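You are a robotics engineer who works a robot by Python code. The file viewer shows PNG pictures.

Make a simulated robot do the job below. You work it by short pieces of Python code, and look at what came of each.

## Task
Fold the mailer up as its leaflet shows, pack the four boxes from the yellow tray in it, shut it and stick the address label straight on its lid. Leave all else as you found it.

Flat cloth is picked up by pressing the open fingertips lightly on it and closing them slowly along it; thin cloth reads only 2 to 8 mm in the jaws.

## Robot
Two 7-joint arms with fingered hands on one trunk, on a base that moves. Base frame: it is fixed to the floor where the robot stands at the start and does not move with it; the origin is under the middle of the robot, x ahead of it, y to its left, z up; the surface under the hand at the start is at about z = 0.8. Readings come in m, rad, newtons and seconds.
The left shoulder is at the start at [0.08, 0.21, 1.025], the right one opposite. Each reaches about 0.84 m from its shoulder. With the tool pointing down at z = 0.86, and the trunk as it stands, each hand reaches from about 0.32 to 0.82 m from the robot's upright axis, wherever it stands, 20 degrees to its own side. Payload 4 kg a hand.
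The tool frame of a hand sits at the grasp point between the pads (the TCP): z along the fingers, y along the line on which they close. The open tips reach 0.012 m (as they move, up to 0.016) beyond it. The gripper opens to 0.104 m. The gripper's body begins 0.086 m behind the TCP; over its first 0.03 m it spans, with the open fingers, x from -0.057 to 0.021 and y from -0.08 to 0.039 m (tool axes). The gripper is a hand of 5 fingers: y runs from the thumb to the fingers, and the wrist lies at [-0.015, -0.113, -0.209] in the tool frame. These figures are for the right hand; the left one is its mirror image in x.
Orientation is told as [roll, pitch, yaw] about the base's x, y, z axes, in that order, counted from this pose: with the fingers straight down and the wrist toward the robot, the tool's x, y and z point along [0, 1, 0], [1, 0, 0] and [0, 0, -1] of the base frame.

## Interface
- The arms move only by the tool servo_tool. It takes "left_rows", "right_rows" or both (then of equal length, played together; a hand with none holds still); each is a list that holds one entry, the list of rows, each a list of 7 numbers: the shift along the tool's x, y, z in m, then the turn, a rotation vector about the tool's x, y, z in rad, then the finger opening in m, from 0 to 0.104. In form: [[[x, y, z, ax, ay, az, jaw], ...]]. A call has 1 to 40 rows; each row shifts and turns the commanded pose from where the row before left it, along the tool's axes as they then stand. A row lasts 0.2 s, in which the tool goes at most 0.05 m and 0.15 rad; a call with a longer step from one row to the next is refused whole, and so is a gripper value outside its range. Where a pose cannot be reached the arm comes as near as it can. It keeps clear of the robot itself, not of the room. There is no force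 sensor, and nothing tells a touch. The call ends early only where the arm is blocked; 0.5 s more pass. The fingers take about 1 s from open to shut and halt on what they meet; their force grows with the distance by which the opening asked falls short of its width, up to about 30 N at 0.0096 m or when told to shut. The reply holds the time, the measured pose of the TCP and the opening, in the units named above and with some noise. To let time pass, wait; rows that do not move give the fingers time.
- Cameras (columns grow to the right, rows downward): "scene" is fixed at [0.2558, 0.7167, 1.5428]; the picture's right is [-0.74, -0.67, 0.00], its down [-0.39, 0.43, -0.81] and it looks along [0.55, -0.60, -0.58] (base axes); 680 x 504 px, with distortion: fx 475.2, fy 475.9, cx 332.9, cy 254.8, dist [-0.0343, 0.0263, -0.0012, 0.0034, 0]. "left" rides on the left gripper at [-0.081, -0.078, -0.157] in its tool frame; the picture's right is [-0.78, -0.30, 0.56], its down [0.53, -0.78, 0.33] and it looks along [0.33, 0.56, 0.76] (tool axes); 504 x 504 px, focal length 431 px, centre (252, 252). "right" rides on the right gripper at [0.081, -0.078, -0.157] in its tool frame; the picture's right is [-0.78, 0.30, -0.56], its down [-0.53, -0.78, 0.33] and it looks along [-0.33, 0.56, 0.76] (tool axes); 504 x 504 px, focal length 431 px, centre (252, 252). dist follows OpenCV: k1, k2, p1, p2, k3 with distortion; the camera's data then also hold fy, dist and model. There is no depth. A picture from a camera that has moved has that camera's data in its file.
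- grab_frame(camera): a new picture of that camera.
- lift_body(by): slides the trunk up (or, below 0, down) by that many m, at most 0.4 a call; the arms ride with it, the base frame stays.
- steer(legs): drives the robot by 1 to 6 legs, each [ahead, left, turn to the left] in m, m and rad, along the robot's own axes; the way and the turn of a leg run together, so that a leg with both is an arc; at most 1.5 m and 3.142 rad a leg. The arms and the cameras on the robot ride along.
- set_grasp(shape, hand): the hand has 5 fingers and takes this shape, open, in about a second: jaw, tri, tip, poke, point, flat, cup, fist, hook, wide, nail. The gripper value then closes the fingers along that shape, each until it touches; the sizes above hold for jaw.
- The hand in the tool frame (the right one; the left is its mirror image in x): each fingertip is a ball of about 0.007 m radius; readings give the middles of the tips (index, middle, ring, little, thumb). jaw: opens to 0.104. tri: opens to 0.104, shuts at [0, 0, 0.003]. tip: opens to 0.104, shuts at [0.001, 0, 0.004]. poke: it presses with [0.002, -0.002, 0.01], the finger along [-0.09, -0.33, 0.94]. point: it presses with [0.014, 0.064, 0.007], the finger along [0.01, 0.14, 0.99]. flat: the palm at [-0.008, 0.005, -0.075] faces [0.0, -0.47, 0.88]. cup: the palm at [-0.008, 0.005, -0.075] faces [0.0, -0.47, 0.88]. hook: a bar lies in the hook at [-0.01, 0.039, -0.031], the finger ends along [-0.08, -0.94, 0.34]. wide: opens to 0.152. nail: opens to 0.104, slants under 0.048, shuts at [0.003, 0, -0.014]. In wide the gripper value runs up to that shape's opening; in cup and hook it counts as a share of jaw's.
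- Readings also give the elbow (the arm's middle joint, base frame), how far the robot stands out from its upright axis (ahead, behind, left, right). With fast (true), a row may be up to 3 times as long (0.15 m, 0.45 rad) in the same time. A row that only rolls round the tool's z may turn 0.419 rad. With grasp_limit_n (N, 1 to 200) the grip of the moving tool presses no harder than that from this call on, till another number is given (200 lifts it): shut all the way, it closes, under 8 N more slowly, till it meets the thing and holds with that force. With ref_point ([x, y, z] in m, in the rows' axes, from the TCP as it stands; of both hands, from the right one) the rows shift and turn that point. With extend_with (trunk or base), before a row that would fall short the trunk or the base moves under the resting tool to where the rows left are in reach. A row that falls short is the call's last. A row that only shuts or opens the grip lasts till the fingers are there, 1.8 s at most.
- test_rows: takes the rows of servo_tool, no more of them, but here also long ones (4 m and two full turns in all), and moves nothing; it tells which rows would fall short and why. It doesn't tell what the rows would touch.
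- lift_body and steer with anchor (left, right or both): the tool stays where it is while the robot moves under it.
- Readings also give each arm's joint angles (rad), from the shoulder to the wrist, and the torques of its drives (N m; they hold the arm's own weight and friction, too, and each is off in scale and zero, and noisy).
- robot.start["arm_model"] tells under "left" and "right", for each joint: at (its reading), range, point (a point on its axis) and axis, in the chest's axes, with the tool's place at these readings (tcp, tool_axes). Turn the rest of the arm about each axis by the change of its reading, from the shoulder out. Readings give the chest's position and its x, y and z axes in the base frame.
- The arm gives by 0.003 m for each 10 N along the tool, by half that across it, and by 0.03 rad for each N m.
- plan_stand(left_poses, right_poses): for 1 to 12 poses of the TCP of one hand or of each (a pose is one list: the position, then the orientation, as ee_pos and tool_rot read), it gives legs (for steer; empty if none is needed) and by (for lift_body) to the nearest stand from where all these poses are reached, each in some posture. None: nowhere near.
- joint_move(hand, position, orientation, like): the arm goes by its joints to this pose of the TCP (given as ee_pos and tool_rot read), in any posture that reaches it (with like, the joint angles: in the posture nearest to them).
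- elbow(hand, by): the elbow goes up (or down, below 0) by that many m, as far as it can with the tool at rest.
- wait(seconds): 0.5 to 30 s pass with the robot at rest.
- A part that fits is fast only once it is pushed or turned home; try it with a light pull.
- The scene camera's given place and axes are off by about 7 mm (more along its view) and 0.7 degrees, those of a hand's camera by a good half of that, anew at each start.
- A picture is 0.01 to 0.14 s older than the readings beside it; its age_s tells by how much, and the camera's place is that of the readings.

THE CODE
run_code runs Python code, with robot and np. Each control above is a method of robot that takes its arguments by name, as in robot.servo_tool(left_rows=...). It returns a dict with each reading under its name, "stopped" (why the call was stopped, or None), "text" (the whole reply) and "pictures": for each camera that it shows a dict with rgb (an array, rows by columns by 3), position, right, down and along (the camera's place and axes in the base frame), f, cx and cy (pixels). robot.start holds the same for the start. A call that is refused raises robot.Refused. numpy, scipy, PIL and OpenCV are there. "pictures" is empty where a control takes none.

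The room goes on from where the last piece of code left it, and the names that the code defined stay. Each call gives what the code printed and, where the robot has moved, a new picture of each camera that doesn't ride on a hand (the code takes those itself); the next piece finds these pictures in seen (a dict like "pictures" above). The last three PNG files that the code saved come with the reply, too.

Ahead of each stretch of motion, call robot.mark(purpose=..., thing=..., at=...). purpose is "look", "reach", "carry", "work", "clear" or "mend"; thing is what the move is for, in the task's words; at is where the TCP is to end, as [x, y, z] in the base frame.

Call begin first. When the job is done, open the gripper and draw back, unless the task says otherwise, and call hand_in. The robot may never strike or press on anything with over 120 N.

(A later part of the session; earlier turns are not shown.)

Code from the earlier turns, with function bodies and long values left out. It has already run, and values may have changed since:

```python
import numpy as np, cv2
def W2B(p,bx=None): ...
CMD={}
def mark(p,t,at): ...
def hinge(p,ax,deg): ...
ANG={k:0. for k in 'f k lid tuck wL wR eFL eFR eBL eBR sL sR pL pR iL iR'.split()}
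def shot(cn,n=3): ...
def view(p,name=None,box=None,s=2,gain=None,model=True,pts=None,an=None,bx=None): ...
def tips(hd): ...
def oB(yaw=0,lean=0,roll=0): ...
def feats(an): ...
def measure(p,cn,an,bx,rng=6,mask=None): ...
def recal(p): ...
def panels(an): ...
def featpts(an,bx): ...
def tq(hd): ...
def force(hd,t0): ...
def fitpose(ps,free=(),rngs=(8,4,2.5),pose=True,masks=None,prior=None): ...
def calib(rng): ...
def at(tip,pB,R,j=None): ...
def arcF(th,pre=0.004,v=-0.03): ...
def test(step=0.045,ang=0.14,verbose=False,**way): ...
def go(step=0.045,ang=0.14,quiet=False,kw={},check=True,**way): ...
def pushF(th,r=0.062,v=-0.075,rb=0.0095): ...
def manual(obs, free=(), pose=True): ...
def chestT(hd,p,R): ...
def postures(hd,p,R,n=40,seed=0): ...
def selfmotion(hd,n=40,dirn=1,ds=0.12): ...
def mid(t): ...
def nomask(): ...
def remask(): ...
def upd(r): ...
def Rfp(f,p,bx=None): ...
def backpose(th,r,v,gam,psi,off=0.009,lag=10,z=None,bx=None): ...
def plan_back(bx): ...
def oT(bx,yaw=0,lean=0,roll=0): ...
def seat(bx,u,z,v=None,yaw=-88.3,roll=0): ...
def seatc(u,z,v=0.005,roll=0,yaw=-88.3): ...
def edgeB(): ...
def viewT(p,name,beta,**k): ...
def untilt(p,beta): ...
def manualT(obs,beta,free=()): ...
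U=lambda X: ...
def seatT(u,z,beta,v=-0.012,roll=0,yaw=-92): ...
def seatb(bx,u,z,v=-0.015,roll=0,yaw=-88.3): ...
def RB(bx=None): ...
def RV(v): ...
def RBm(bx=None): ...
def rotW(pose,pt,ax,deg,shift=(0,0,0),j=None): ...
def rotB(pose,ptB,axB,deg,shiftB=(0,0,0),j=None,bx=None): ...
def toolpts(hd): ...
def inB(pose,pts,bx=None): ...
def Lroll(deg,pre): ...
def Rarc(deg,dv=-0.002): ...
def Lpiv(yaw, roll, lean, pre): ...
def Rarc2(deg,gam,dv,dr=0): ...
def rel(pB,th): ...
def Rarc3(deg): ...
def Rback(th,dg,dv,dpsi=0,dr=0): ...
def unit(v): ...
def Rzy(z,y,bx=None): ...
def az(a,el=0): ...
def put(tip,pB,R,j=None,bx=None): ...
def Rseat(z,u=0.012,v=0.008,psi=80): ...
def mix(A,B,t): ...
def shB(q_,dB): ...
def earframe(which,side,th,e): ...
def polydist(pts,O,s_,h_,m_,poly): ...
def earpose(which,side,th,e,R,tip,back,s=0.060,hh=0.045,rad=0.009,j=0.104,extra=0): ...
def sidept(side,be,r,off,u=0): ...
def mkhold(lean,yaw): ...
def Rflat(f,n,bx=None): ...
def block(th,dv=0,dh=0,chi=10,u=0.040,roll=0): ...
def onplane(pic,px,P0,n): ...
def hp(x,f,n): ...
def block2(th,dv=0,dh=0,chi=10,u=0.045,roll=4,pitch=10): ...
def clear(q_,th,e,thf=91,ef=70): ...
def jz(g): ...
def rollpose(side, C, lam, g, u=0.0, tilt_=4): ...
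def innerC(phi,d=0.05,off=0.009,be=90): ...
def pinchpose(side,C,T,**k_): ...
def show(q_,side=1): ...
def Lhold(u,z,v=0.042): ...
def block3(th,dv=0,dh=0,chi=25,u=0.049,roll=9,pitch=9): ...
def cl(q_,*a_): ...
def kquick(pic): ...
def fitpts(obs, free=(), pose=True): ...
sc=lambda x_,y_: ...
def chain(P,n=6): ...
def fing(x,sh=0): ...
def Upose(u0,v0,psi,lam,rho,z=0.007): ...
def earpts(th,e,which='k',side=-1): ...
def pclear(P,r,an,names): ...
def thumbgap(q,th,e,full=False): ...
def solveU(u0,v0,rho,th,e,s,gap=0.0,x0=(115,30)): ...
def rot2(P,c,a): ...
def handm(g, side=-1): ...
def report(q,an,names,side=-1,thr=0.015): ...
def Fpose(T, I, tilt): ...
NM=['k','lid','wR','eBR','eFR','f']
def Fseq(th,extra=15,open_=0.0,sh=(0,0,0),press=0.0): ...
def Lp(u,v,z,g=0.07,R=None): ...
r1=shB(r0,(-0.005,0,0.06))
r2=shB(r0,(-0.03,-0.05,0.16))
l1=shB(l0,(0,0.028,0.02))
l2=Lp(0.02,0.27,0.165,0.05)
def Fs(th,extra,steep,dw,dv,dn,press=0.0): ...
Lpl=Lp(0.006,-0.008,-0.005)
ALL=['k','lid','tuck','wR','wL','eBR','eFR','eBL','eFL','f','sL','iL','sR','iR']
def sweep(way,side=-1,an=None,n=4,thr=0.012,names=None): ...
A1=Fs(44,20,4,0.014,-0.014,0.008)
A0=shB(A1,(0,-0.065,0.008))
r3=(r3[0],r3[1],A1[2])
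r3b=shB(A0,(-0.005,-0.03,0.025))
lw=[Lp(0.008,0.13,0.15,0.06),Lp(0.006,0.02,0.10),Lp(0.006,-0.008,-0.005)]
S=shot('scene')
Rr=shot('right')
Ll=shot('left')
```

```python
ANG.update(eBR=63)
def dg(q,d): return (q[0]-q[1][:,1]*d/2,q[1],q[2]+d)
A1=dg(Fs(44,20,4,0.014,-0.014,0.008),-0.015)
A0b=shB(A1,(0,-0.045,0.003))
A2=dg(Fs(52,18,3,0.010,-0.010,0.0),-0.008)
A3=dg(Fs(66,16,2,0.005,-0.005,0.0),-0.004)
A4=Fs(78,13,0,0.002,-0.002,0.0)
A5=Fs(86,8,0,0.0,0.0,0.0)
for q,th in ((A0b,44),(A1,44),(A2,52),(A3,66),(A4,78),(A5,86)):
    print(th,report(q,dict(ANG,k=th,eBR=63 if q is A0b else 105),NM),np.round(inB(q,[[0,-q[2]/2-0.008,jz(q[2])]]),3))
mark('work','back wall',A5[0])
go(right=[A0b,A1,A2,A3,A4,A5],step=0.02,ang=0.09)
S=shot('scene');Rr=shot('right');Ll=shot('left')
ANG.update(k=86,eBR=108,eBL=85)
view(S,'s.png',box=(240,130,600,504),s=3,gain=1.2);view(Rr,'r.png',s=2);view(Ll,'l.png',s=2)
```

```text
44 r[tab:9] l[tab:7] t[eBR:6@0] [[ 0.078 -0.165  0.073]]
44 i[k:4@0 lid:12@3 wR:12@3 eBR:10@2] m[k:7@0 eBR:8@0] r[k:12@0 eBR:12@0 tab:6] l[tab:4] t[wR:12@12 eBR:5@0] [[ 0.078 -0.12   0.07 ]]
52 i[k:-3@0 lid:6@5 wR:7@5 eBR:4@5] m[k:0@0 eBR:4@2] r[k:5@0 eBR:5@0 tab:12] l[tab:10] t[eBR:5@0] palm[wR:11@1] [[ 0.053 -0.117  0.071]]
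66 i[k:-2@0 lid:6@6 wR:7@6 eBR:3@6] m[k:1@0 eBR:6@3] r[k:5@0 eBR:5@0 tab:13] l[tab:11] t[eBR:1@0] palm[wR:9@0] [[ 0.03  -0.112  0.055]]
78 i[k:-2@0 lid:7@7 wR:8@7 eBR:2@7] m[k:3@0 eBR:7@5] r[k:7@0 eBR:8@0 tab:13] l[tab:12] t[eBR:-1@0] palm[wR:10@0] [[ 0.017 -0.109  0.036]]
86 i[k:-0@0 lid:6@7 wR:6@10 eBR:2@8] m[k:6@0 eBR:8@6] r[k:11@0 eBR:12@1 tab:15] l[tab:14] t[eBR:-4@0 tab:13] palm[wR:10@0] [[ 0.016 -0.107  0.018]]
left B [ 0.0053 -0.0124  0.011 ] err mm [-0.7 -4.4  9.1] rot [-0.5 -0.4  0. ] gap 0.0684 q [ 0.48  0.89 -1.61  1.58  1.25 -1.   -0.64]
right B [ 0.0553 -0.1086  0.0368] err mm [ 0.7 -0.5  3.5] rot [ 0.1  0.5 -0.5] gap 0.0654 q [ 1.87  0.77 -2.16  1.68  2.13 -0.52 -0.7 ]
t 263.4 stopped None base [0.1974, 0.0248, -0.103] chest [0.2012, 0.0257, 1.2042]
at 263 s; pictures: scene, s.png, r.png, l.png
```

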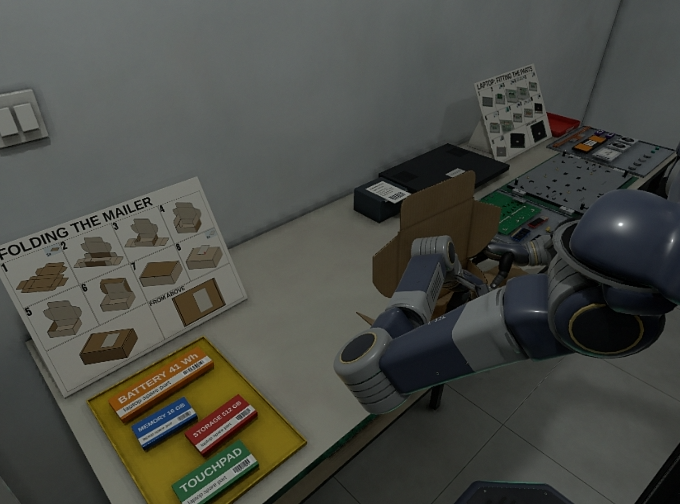

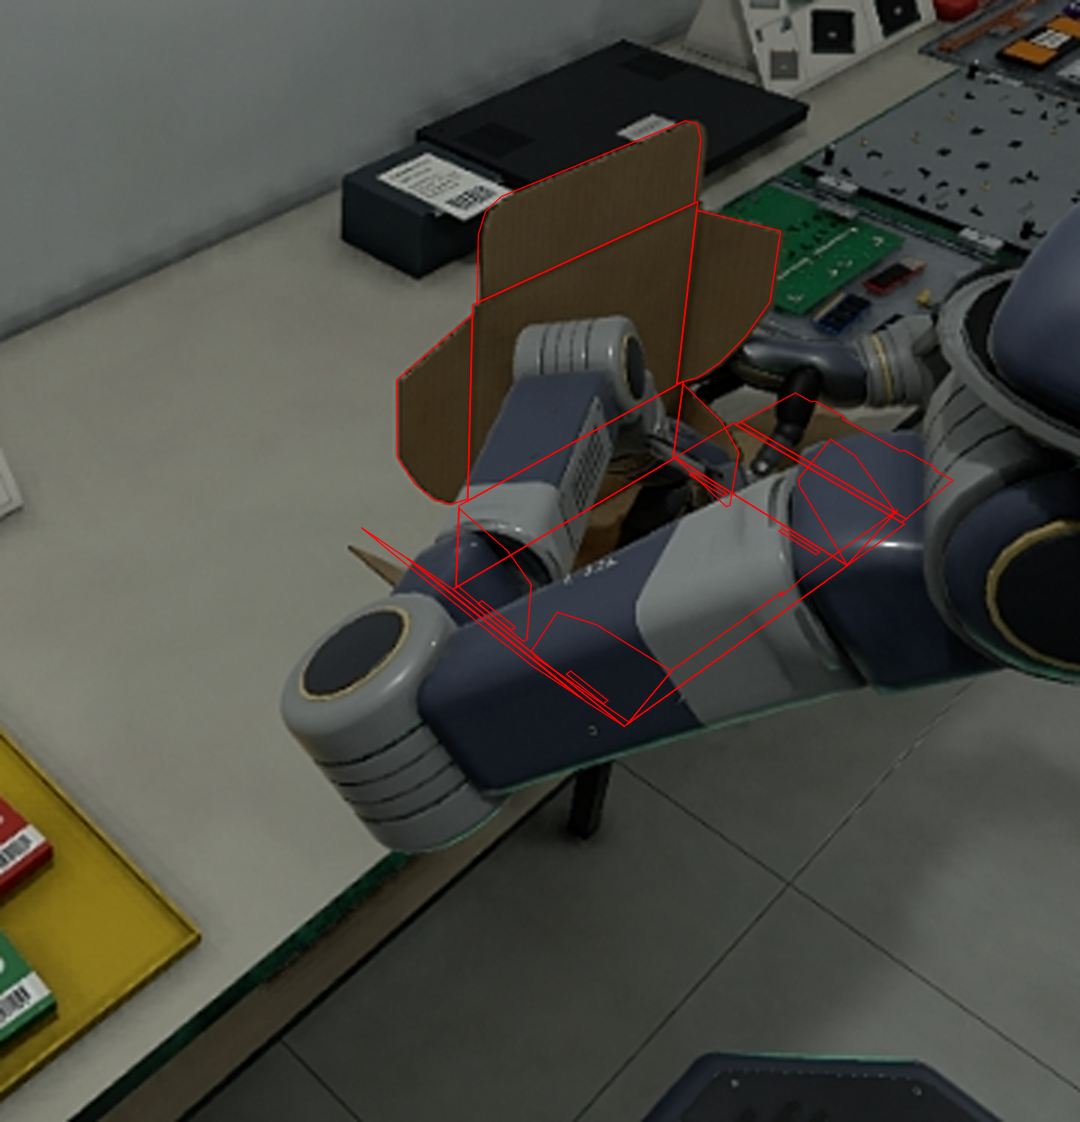

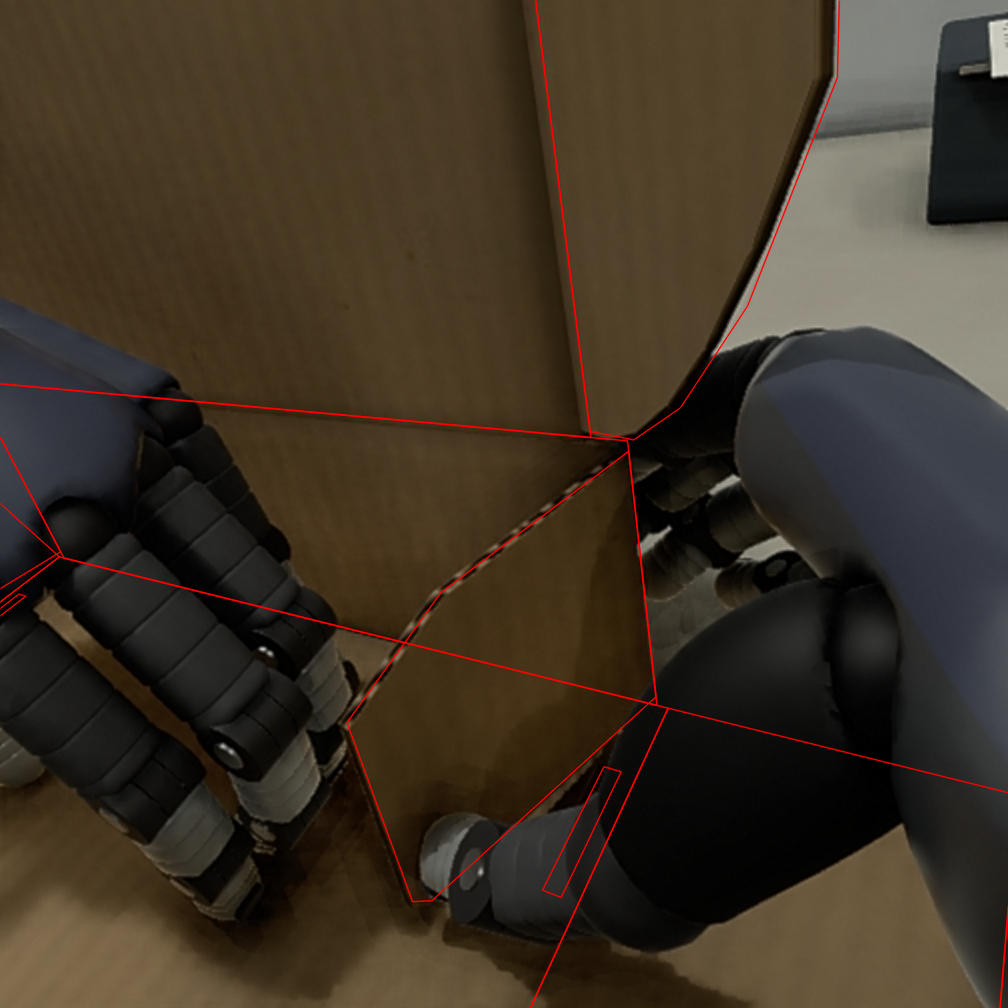

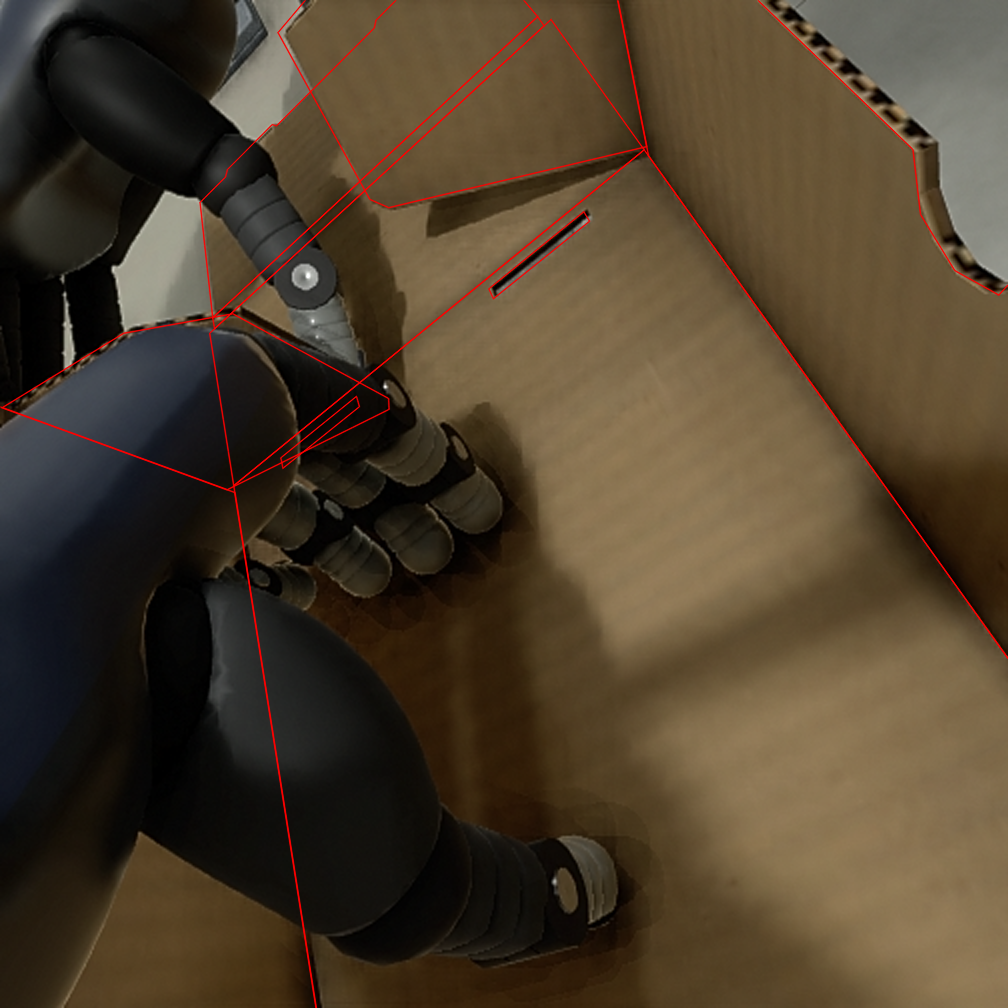

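```python
t0=np.array(tq('right'))
A6=Fs(87,0,0,0,0.002,0,press=0.002);A7=Fs(87,0,0,0,0.002,0,press=0.016)
go(right=[A6,A7],step=0.008,ang=0.06)
print(np.round(np.array(tq('right'))-t0,2));print(np.round([W2B(p) for p in tips('right')],4))
print(np.round(toolpts('right'),4))
S=shot('scene',1);Rr=shot('right',1)
view(S,'s.png',box=(240,130,600,504),s=3,gain=1.2);view(Rr,'r.png',s=2)
```

```text
left B [ 0.0052 -0.0123  0.011 ] err mm [-0.8 -4.3  9.1] rot [-0.5 -0.4  0. ] gap 0.0684 q [ 0.48  0.89 -1.61  1.58  1.25 -0.99 -0.64]
right B [ 0.0584 -0.1084  0.0188] err mm [-0.1 -2.2  6.3] rot [ 0.2  0.3 -0.1] gap 0.0468 q [ 1.86  0.75 -2.23  1.57  2.53 -0.53 -1.24]
t 264.9 stopped None base [0.1974, 0.0248, -0.103] chest [0.2021, 0.0252, 1.205]
[-0.4   0.19 -2.52 -3.23 -1.24  0.34 -0.36]
[[ 0.0871 -0.098   0.0349]
 [ 0.0902 -0.1079  0.0216]
 [ 0.0923 -0.1215  0.0096]
 [ 0.098  -0.1395  0.0056]
 [ 0.0342 -0.1081  0.0091]]
[[ 0.0062  0.0338  0.0036]
 [-0.0103  0.03    0.0036]
 [-0.0275  0.0256 -0.0003]
 [-0.043   0.027  -0.0117]
 [ 0.0027 -0.0258  0.0021]]
at 265 s; pictures: scene, s.png, r.png
```

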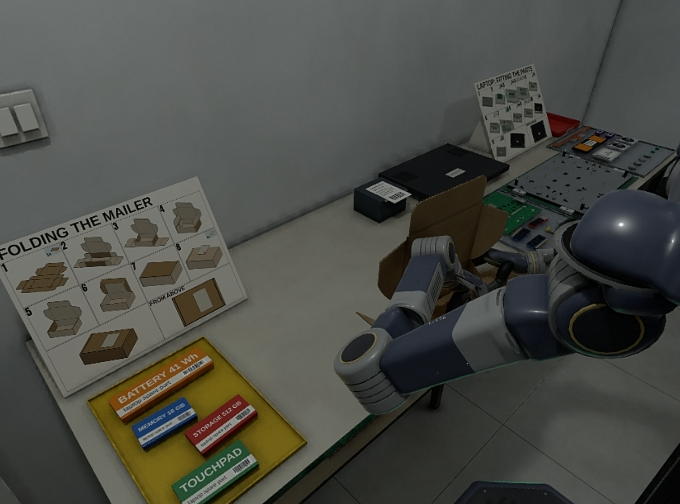

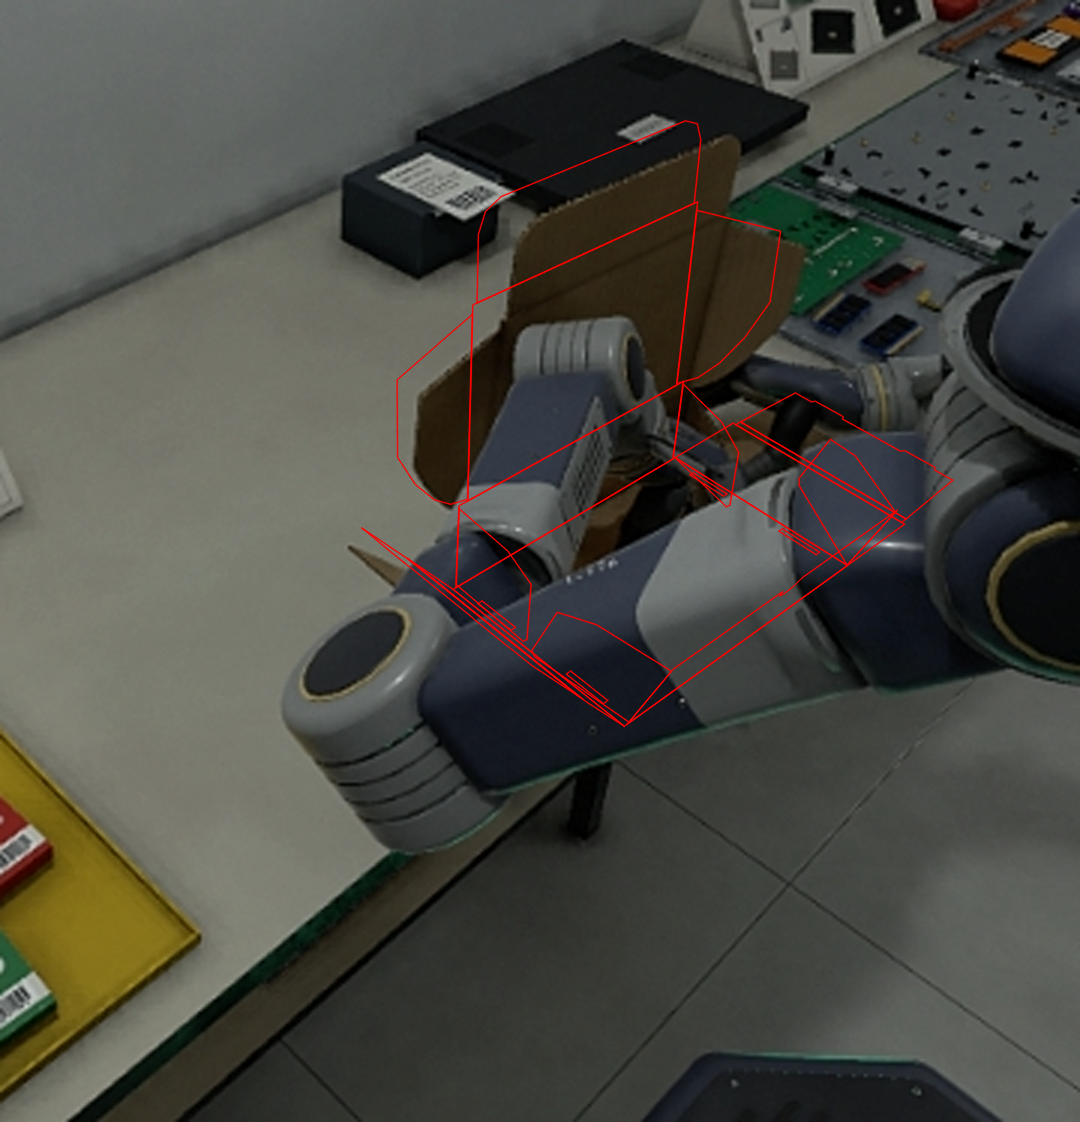

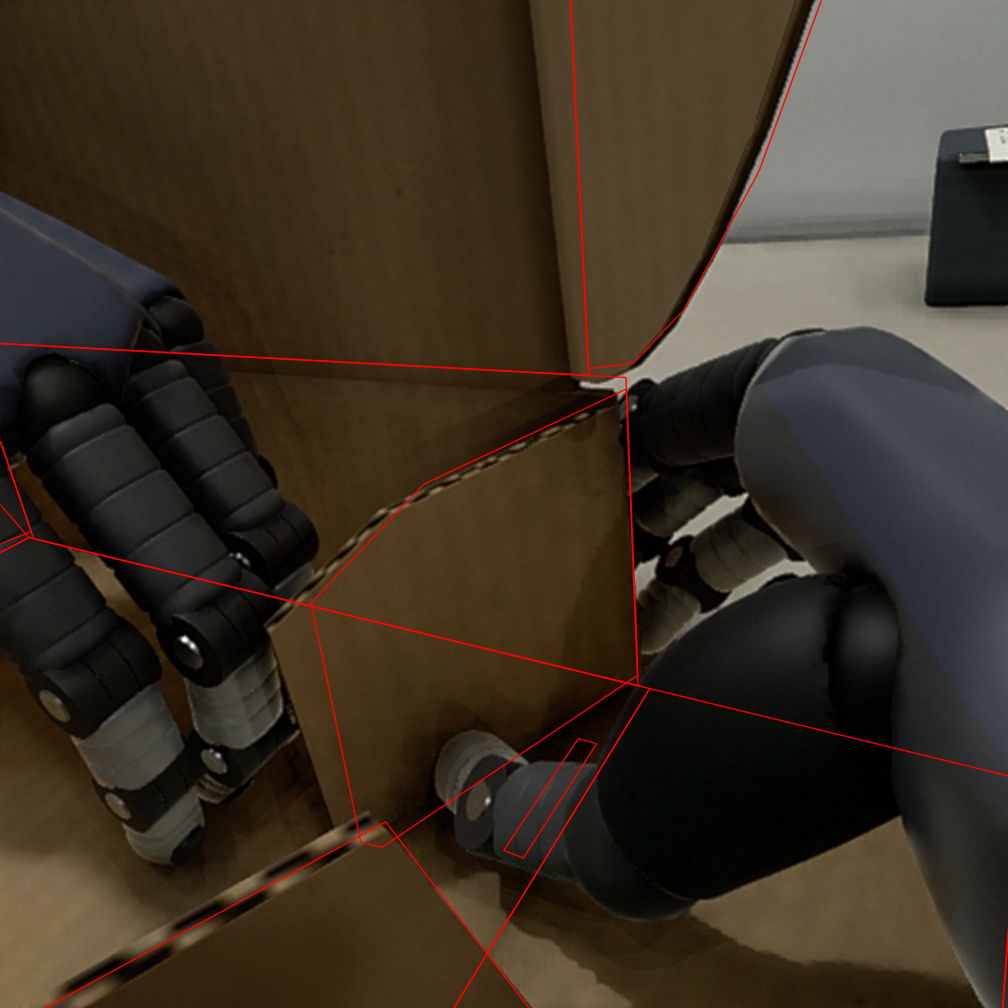

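```python
qc=tuple(CMD['right']);Tn=W2B(tips('right')[4]);In=W2B(tips('right')[0])
for s_ in (6,-6):
    q=rotB(qc,Tn,unit(In-Tn),s_,j=qc[2]);print(s_,np.round(inB(q,[[-0.043,0.027,-0.0117]])-inB(qc,[[-0.043,0.027,-0.0117]]),4))
sg=6 if inB(rotB(qc,Tn,unit(In-Tn),6),[[-0.043,0.027,-0.0117]])[0,2]>inB(qc,[[-0.043,0.027,-0.0117]])[0,2] else -6
A8=rotB(qc,Tn,unit(In-Tn),sg,shiftB=(0.001,0,-0.005),j=0.066)
mark('clear','mailer base',Lp(0.006,-0.008,0.025)[0])
go(right=[A8,None,None],left=[None,Lp(0.006,-0.010,0.008),Lp(0.006,-0.008,0.025)],step=[0.004,0.005,0.02],ang=0.06)
print(np.round(np.array(tq('right'))-t0,2));print(np.round([W2B(p) for p in tips('right')],4))
print(np.round(toolpts('right'),4))
S=shot('scene',1);Rr=shot('right',1);Ll=shot('left',1)
view(S,'s.png',box=(240,130,600,504),s=3,gain=1.2);view(Rr,'r.png',s=2);view(Ll,'l.png',s=2)
```

```text
6 [[ 0.001   0.004  -0.0037]]
-6 [[-0.0013 -0.0036  0.004 ]]
left B [ 0.0054 -0.0086  0.0323] err mm [-0.6 -0.6  0.4] rot [-0.1 -0.2  0.1] gap 0.0692 q [ 0.48  0.92 -1.57  1.62  1.27 -1.04 -0.61]
right B [ 0.0599 -0.1098  0.0172] err mm [ 0.5 -2.9  9.4] rot [0.7 0.8 0. ] gap 0.0468 q [ 1.86  0.8  -2.27  1.65  2.54 -0.39 -1.27]
t 266.7 stopped None base [0.1974, 0.0248, -0.103] chest [0.2022, 0.0243, 1.2023]
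[-0.08 -0.12 -3.89 -4.33 -1.58  0.82 -0.64]
[[ 0.089  -0.0993  0.0327]
 [ 0.0933 -0.1107  0.0203]
 [ 0.0934 -0.125   0.0095]
 [ 0.0983 -0.1435  0.007 ]
 [ 0.0342 -0.1062  0.0106]]
[[ 0.0062  0.0338  0.0036]
 [-0.011   0.0315  0.0036]
 [-0.0275  0.0256 -0.0003]
 [-0.043   0.027  -0.0117]
 [ 0.0076 -0.0256  0.002 ]]
at 267 s; pictures: scene, s.png, r.png, l.png
```

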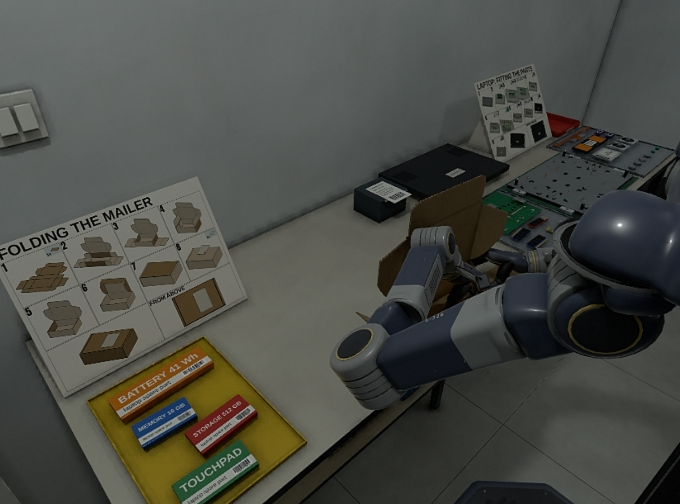

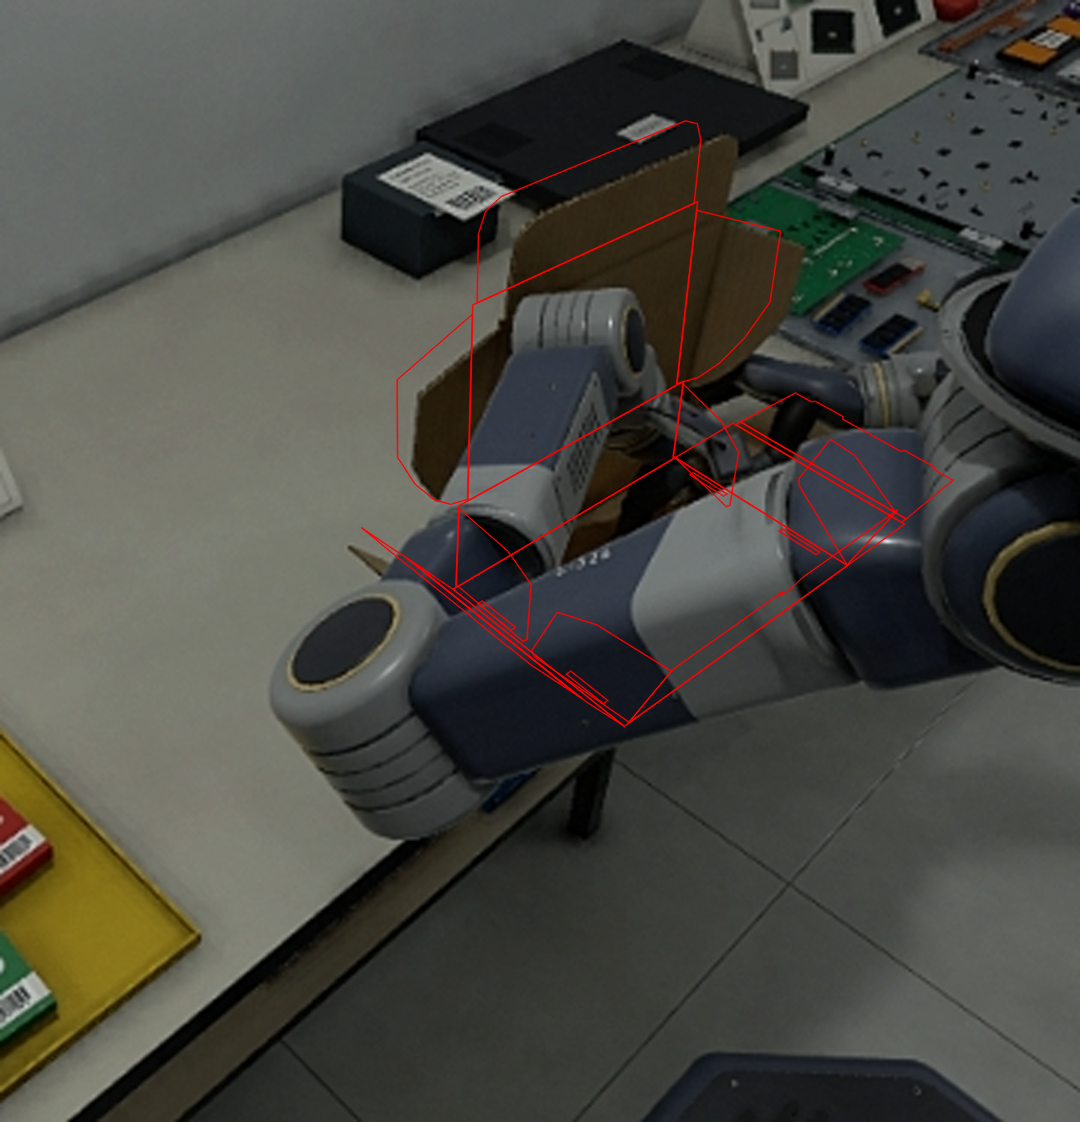

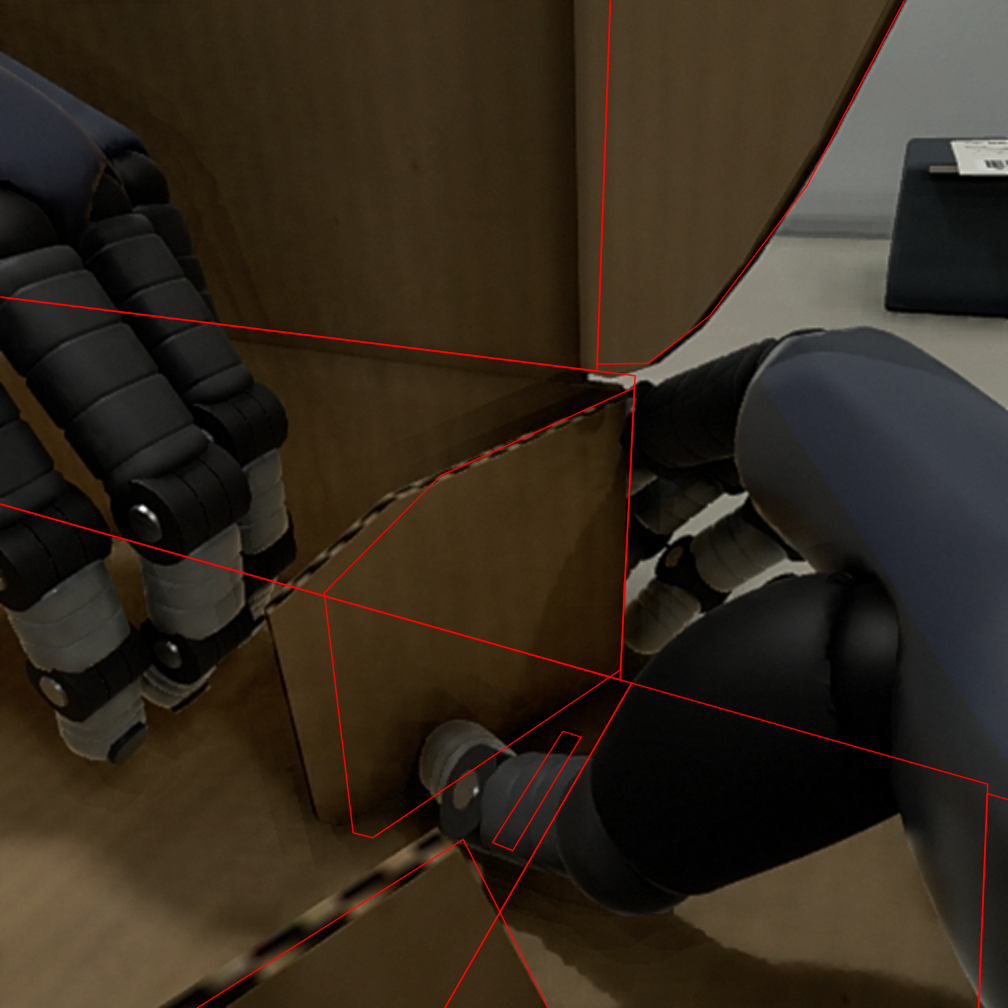

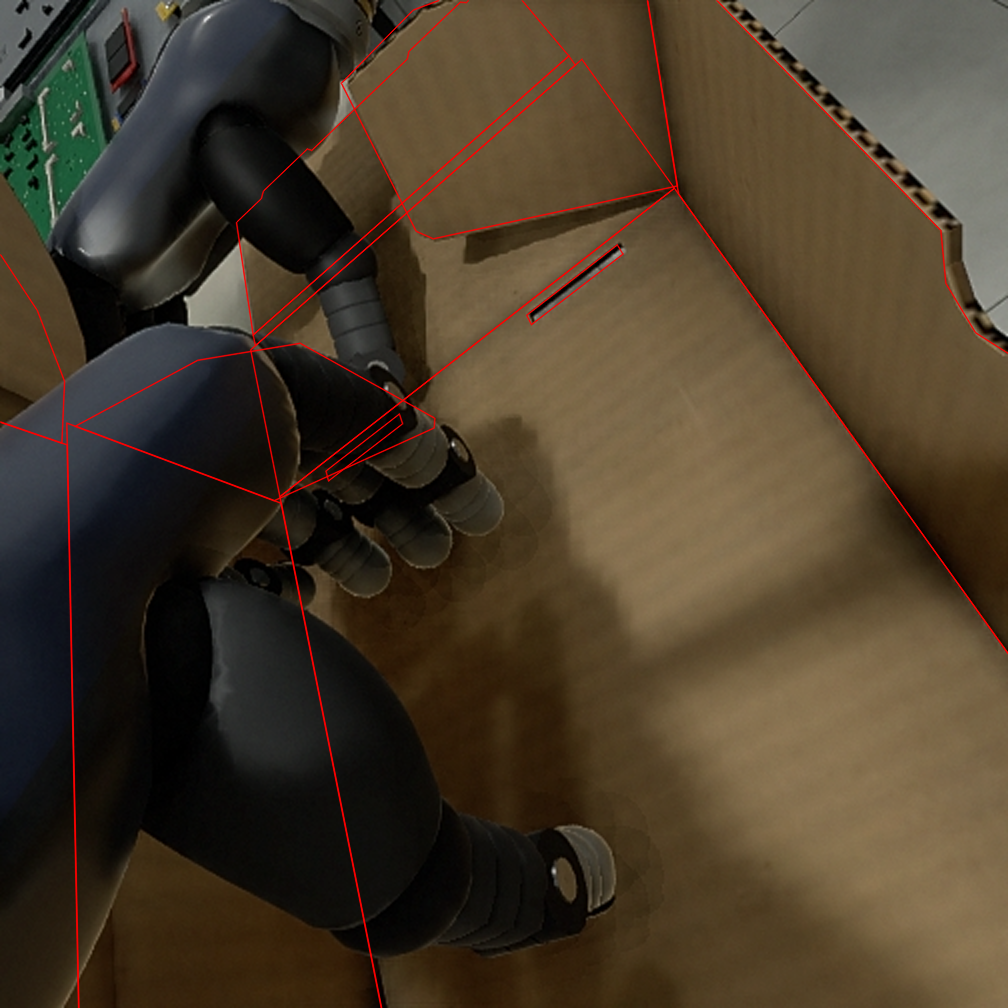

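```python
ANG.update(k=92,eBR=113,sL=42,eBL=86,lid=0)
fitpose([S,Rr,Ll],free=('k','lid','eBR','f','wR'),rngs=(6,3,2.5))
pn=panels(ANG);print('iL u',pn['iL'][:,0].min(),pn['iL'][:,0].max(),'sL u',pn['sL'][:,0].min(),pn['sL'][:,0].max());print('wing',np.round(pn['wL'],3).tolist())
lout=[Lp(0.0,0.0,0.10,0.07),Lp(-0.005,0.10,0.15,0.085),rollpose(1,(0.24,0.145),10,.104,u=-0.005),rollpose(1,(0.272,0.095),15,.104,u=-0.005)]
sweep([tuple(CMD['left'])]+lout,1)
print(test(left=lout,verbose=True))
def rollseq(u=-0.005):
    W=[rollpose(1,(0.25,0.078),15,.104,u=u)]
    W+=[rollpose(1,innerC(0,.05,0.012,b),15,.104,u=u) for b in (52,68,84)]
    W+=[rollpose(1,innerC(20,.05,0.008,90),22,.104,u=u),rollpose(1,innerC(45,.05,0.008,90),32,.095,u=u)]
    W+=[pinchpose(1,innerC(p,.05,0.007),(tv,tz),u=u) for p,tv,tz in ((70,0.142,0.056),(90,0.136,0.053),(110,0.135,0.046),(130,0.135,0.038),(150,0.135,0.032),(168,0.135,0.028),(180,0.135,0.027))]
    return W
W=rollseq()
for q in W: show(q)
print(test(left=lout+W,verbose=True))
```

```text
fit [173, 37, 76] {'c': array([ 0.562 , -0.0545,  0.8022]), 'yaw': np.float64(-10.466849096559343)} {'k': 92.1, 'lid': -1.4, 'eBR': 106.1, 'f': 72.0, 'wR': 35.6} rms 0.71
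iL u -0.07896 0.07896 sL u -0.0817236 0.0817236
wing [[0.079, 0.114, 0.077], [0.079, 0.131, 0.081], [0.079, 0.147, 0.093], [0.078, 0.165, 0.115], [0.078, 0.181, 0.144], [0.077, 0.181, 0.204], [0.077, 0.114, 0.227]]
12 rows: every row is in reach
True
0.104 [[-0.005, 0.25, 0.078], [-0.016, 0.365, 0.047], [-0.013, 0.322, 0.139], [-0.016, 0.471, 0.239], [-0.108, 0.422, 0.191]]
0.104 [[-0.005, 0.217, 0.097], [-0.016, 0.332, 0.066], [-0.013, 0.289, 0.158], [-0.016, 0.438, 0.257], [-0.108, 0.389, 0.21]]
0.104 [[-0.005, 0.187, 0.118], [-0.016, 0.302, 0.088], [-0.013, 0.259, 0.18], [-0.016, 0.408, 0.279], [-0.108, 0.359, 0.231]]
0.104 [[-0.005, 0.152, 0.13], [-0.016, 0.267, 0.1], [-0.013, 0.224, 0.192], [-0.016, 0.373, 0.291], [-0.108, 0.324, 0.243]]
0.104 [[-0.005, 0.115, 0.132], [-0.016, 0.226, 0.088], [-0.013, 0.194, 0.184], [-0.016, 0.354, 0.264], [-0.108, 0.3, 0.223]]
0.095 [[-0.005, 0.094, 0.123], [-0.016, 0.187, 0.065], [-0.014, 0.178, 0.164], [-0.016, 0.349, 0.215], [-0.108, 0.288, 0.184]]
0.066 [[-0.005, 0.078, 0.105], [-0.016, 0.142, 0.056], [-0.014, 0.155, 0.149], [-0.016, 0.33, 0.184], [-0.108, 0.267, 0.159]]
0.058 [[-0.005, 0.071, 0.088], [-0.016, 0.136, 0.053], [-0.014, 0.137, 0.145], [-0.016, 0.305, 0.208], [-0.108, 0.246, 0.173]]
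0.053 [[-0.005, 0.071, 0.069], [-0.016, 0.135, 0.046], [-0.014, 0.126, 0.137], [-0.016, 0.283, 0.222], [-0.108, 0.23, 0.179]]
0.044 [[-0.005, 0.077, 0.052], [-0.016, 0.135, 0.038], [-0.014, 0.12, 0.126], [-0.016, 0.266, 0.229], [-0.108, 0.218, 0.18]]
0.032 [[-0.005, 0.089, 0.038], [-0.016, 0.135, 0.032], [-0.014, 0.117, 0.116], [-0.016, 0.25, 0.235], [-0.108, 0.208, 0.181]]
0.018 [[-0.005, 0.102, 0.029], [-0.016, 0.135, 0.028], [-0.014, 0.116, 0.109], [-0.016, 0.239, 0.239], [-0.108, 0.202, 0.181]]
0.008 [[-0.005, 0.112, 0.026], [-0.016, 0.135, 0.027], [-0.014, 0.115, 0.105], [-0.016, 0.227, 0.244], [-0.108, 0.194, 0.184]]
28 rows: every row is in reach
True
at 267 s; pictures: scene
```

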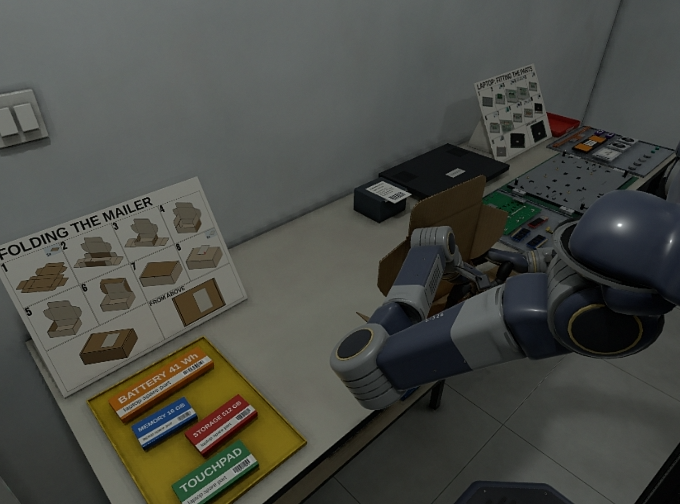

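```python
qc=tuple(CMD['right']);A9=shB(qc,(0.003,0,-0.0005));A9=(A9[0],A9[1],0.076)
mark('reach','left side wall',lout[-1][0])
go(left=lout,right=[None,A9,None,None])
print(np.round([W2B(p) for p in tips('right')],4));print(np.round(toolpts('right'),4))
S=shot('scene',1);Rr=shot('right',1);Ll=shot('left',1)
ANG.update(k=88)
view(S,'s.png',box=(240,130,600,504),s=3,gain=1.2);view(Rr,'r.png',s=2);view(Ll,'l.png',s=2)
```

```text
left B [-0.019   0.3297  0.0833] err mm [-2.8  0.   0.9] rot [-0.4 -0.3 -0. ] gap 0.1013 q [ 1.45  0.93 -1.4   1.48  1.83 -1.67 -1.64]
right B [ 0.0617 -0.1068  0.0164] err mm [-1.4 -0.3  9.1] rot [1.1 1.2 0.1] gap 0.0607 q [ 1.83  0.8  -2.27  1.64  2.57 -0.38 -1.29]
t 269.5 stopped None base [0.1972, 0.0248, -0.103] chest [0.2021, 0.0274, 1.2031]
[[ 0.0996 -0.0947  0.0351]
 [ 0.1001 -0.1066  0.0212]
 [ 0.1051 -0.1201  0.0136]
 [ 0.1099 -0.138   0.0114]
 [ 0.0275 -0.0994  0.0105]]
[[ 0.0063  0.0433  0.0042]
 [-0.0109  0.0369  0.0041]
 [-0.0265  0.037  -0.0004]
 [-0.0413  0.0385 -0.0116]
 [ 0.0135 -0.0327  0.0031]]
at 269 s; pictures: scene, s.png, r.png, l.png
```

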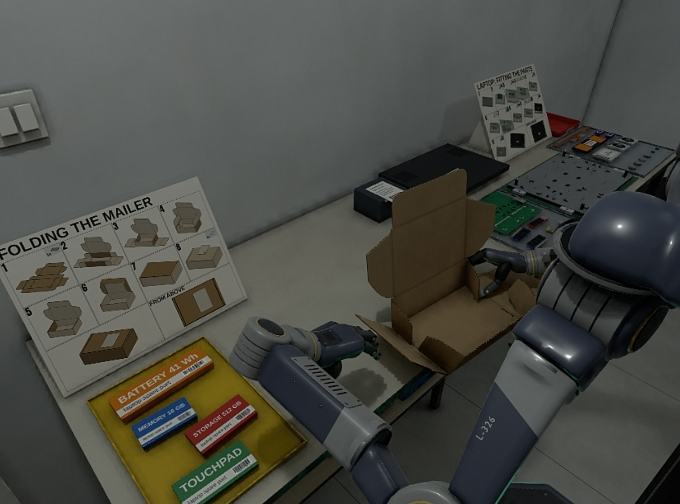

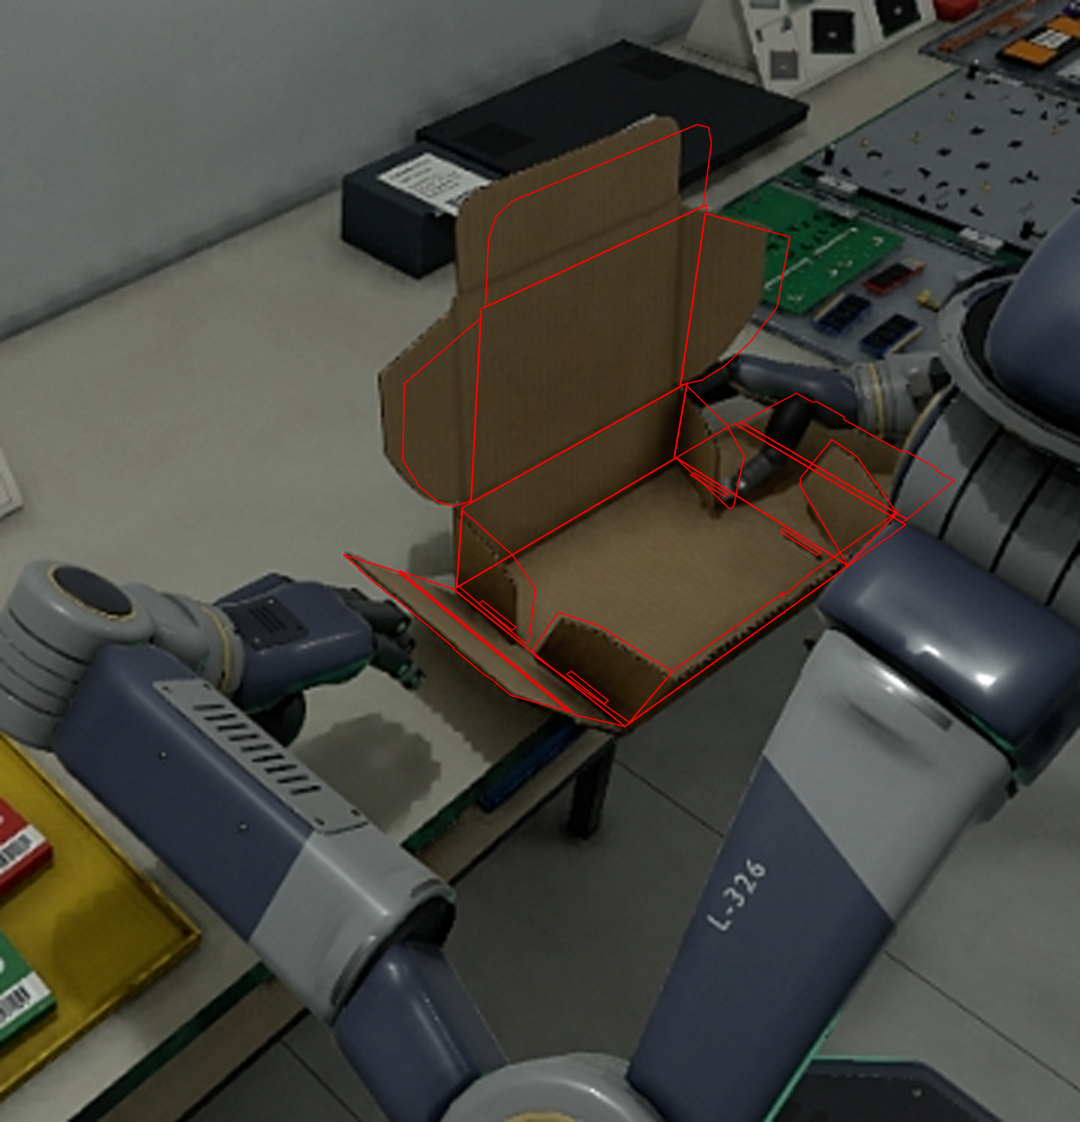

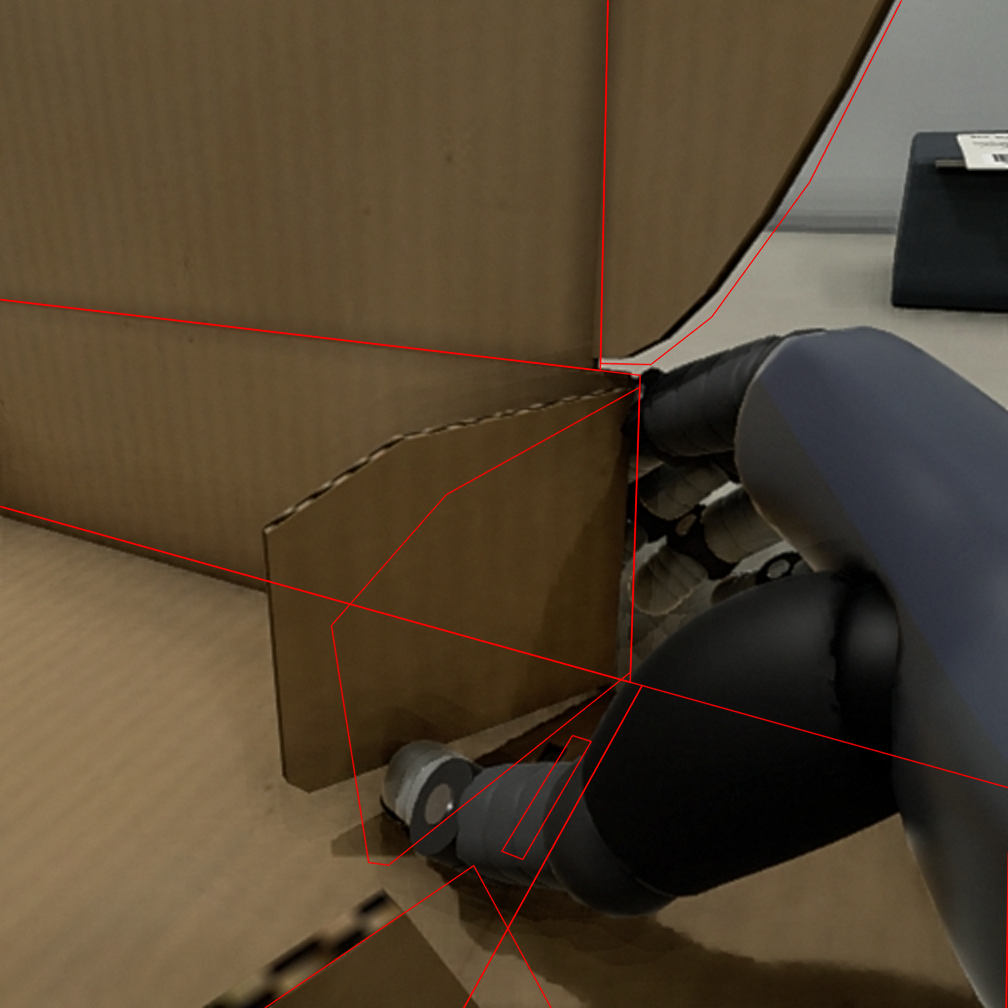

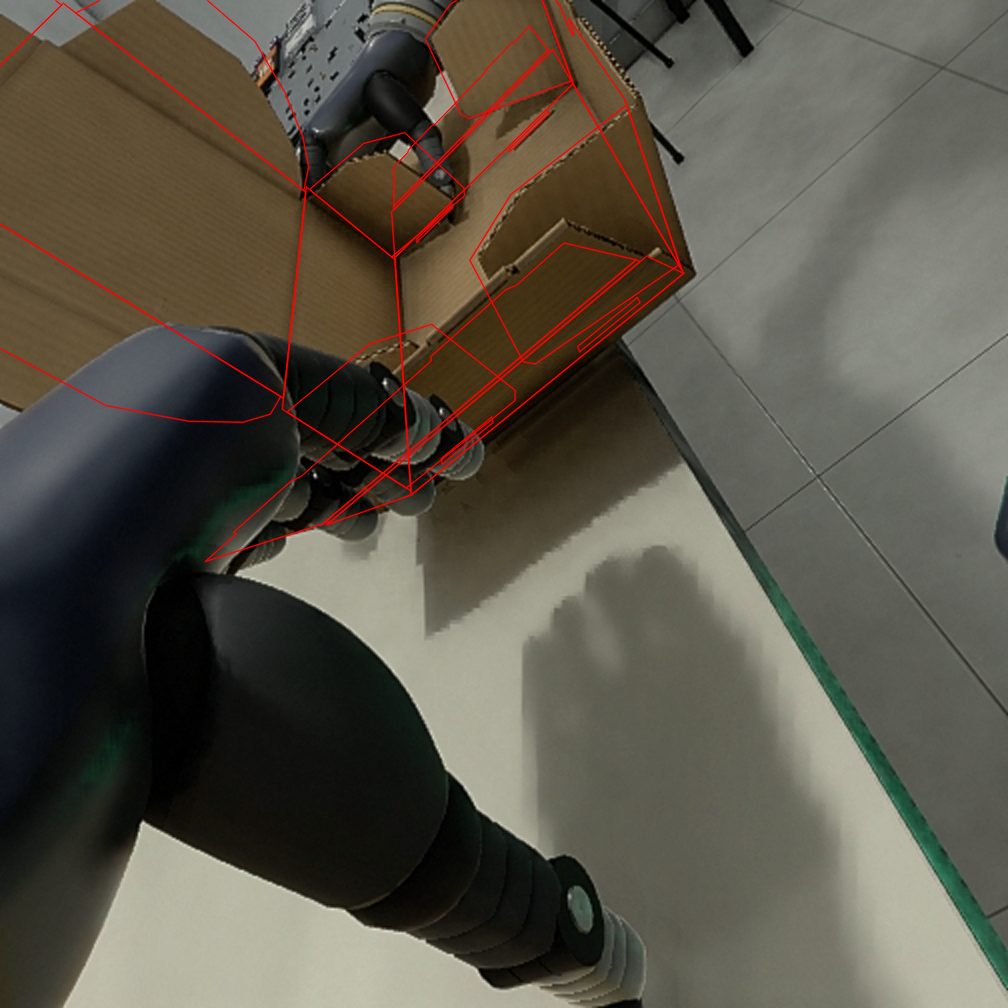

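```python
ANG.update(k=83,eBR=118,sL=45,eBL=84)
fitpose([S,Rr,Ll],free=('k','lid','eBR','f','sL','eFL','eBL'),rngs=(8,4,2.5))
W=rollseq(-0.003)
mark('work','left side wall',W[7][0])
qc=tuple(CMD['right'])
go(left=W[:7],right=[(qc[0],qc[1],0.071)]+[None]*6,step=[0.03,0.025,0.025,0.02,0.02,0.015,0.015],ang=0.1)
print(np.round([W2B(p) for p in tips('right')],4));print(np.round([W2B(p) for p in tips('left')],4))
S=shot('scene',1);Rr=shot('right',1);Ll=shot('left',1)
ANG.update(sL=90,pL=35,iL=35,eBL=90,eFL=90)
view(S,'s.png',box=(240,130,600,504),s=3,gain=1.2);view(Rr,'r.png',s=2);view(Ll,'l.png',s=2)
```

```text
fit [410, 73, 242] {'c': array([ 0.5597, -0.0503,  0.8022]), 'yaw': np.float64(-10.447037673348406)} {'k': 83.2, 'lid': -3.4, 'eBR': 119.7, 'f': 69.8, 'sL': 43.3, 'eFL': 70.7, 'eBL': 77.7} rms 0.88
left B [-0.017   0.1138  0.0884] err mm [-2.5  0.6  2.6] rot [-0.3 -0.4 -0.2] gap 0.072 q [ 1.4   0.54 -1.57  1.66  1.82 -1.41 -1.5 ]
right B [ 0.0659 -0.1095  0.0154] err mm [-0.2  0.7  8.1] rot [ 1.1  1.4 -0.2] gap 0.0657 q [ 1.83  0.79 -2.27  1.64  2.57 -0.38 -1.29]
t 273.0 stopped None base [0.1973, 0.0248, -0.103] chest [0.2022, 0.0266, 1.2037]
[[ 0.1092 -0.0977  0.0353]
 [ 0.1077 -0.1096  0.0215]
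 [ 0.1127 -0.1224  0.0129]
 [ 0.1181 -0.1428  0.0124]
 [ 0.0316 -0.102   0.0106]]
[[-0.0226  0.0774  0.1109]
 [-0.0068  0.0792  0.111 ]
 [ 0.0089  0.0825  0.1159]
 [ 0.0254  0.0884  0.1269]
 [-0.0153  0.1458  0.0593]]
at 273 s; pictures: scene, s.png, r.png, l.png
```

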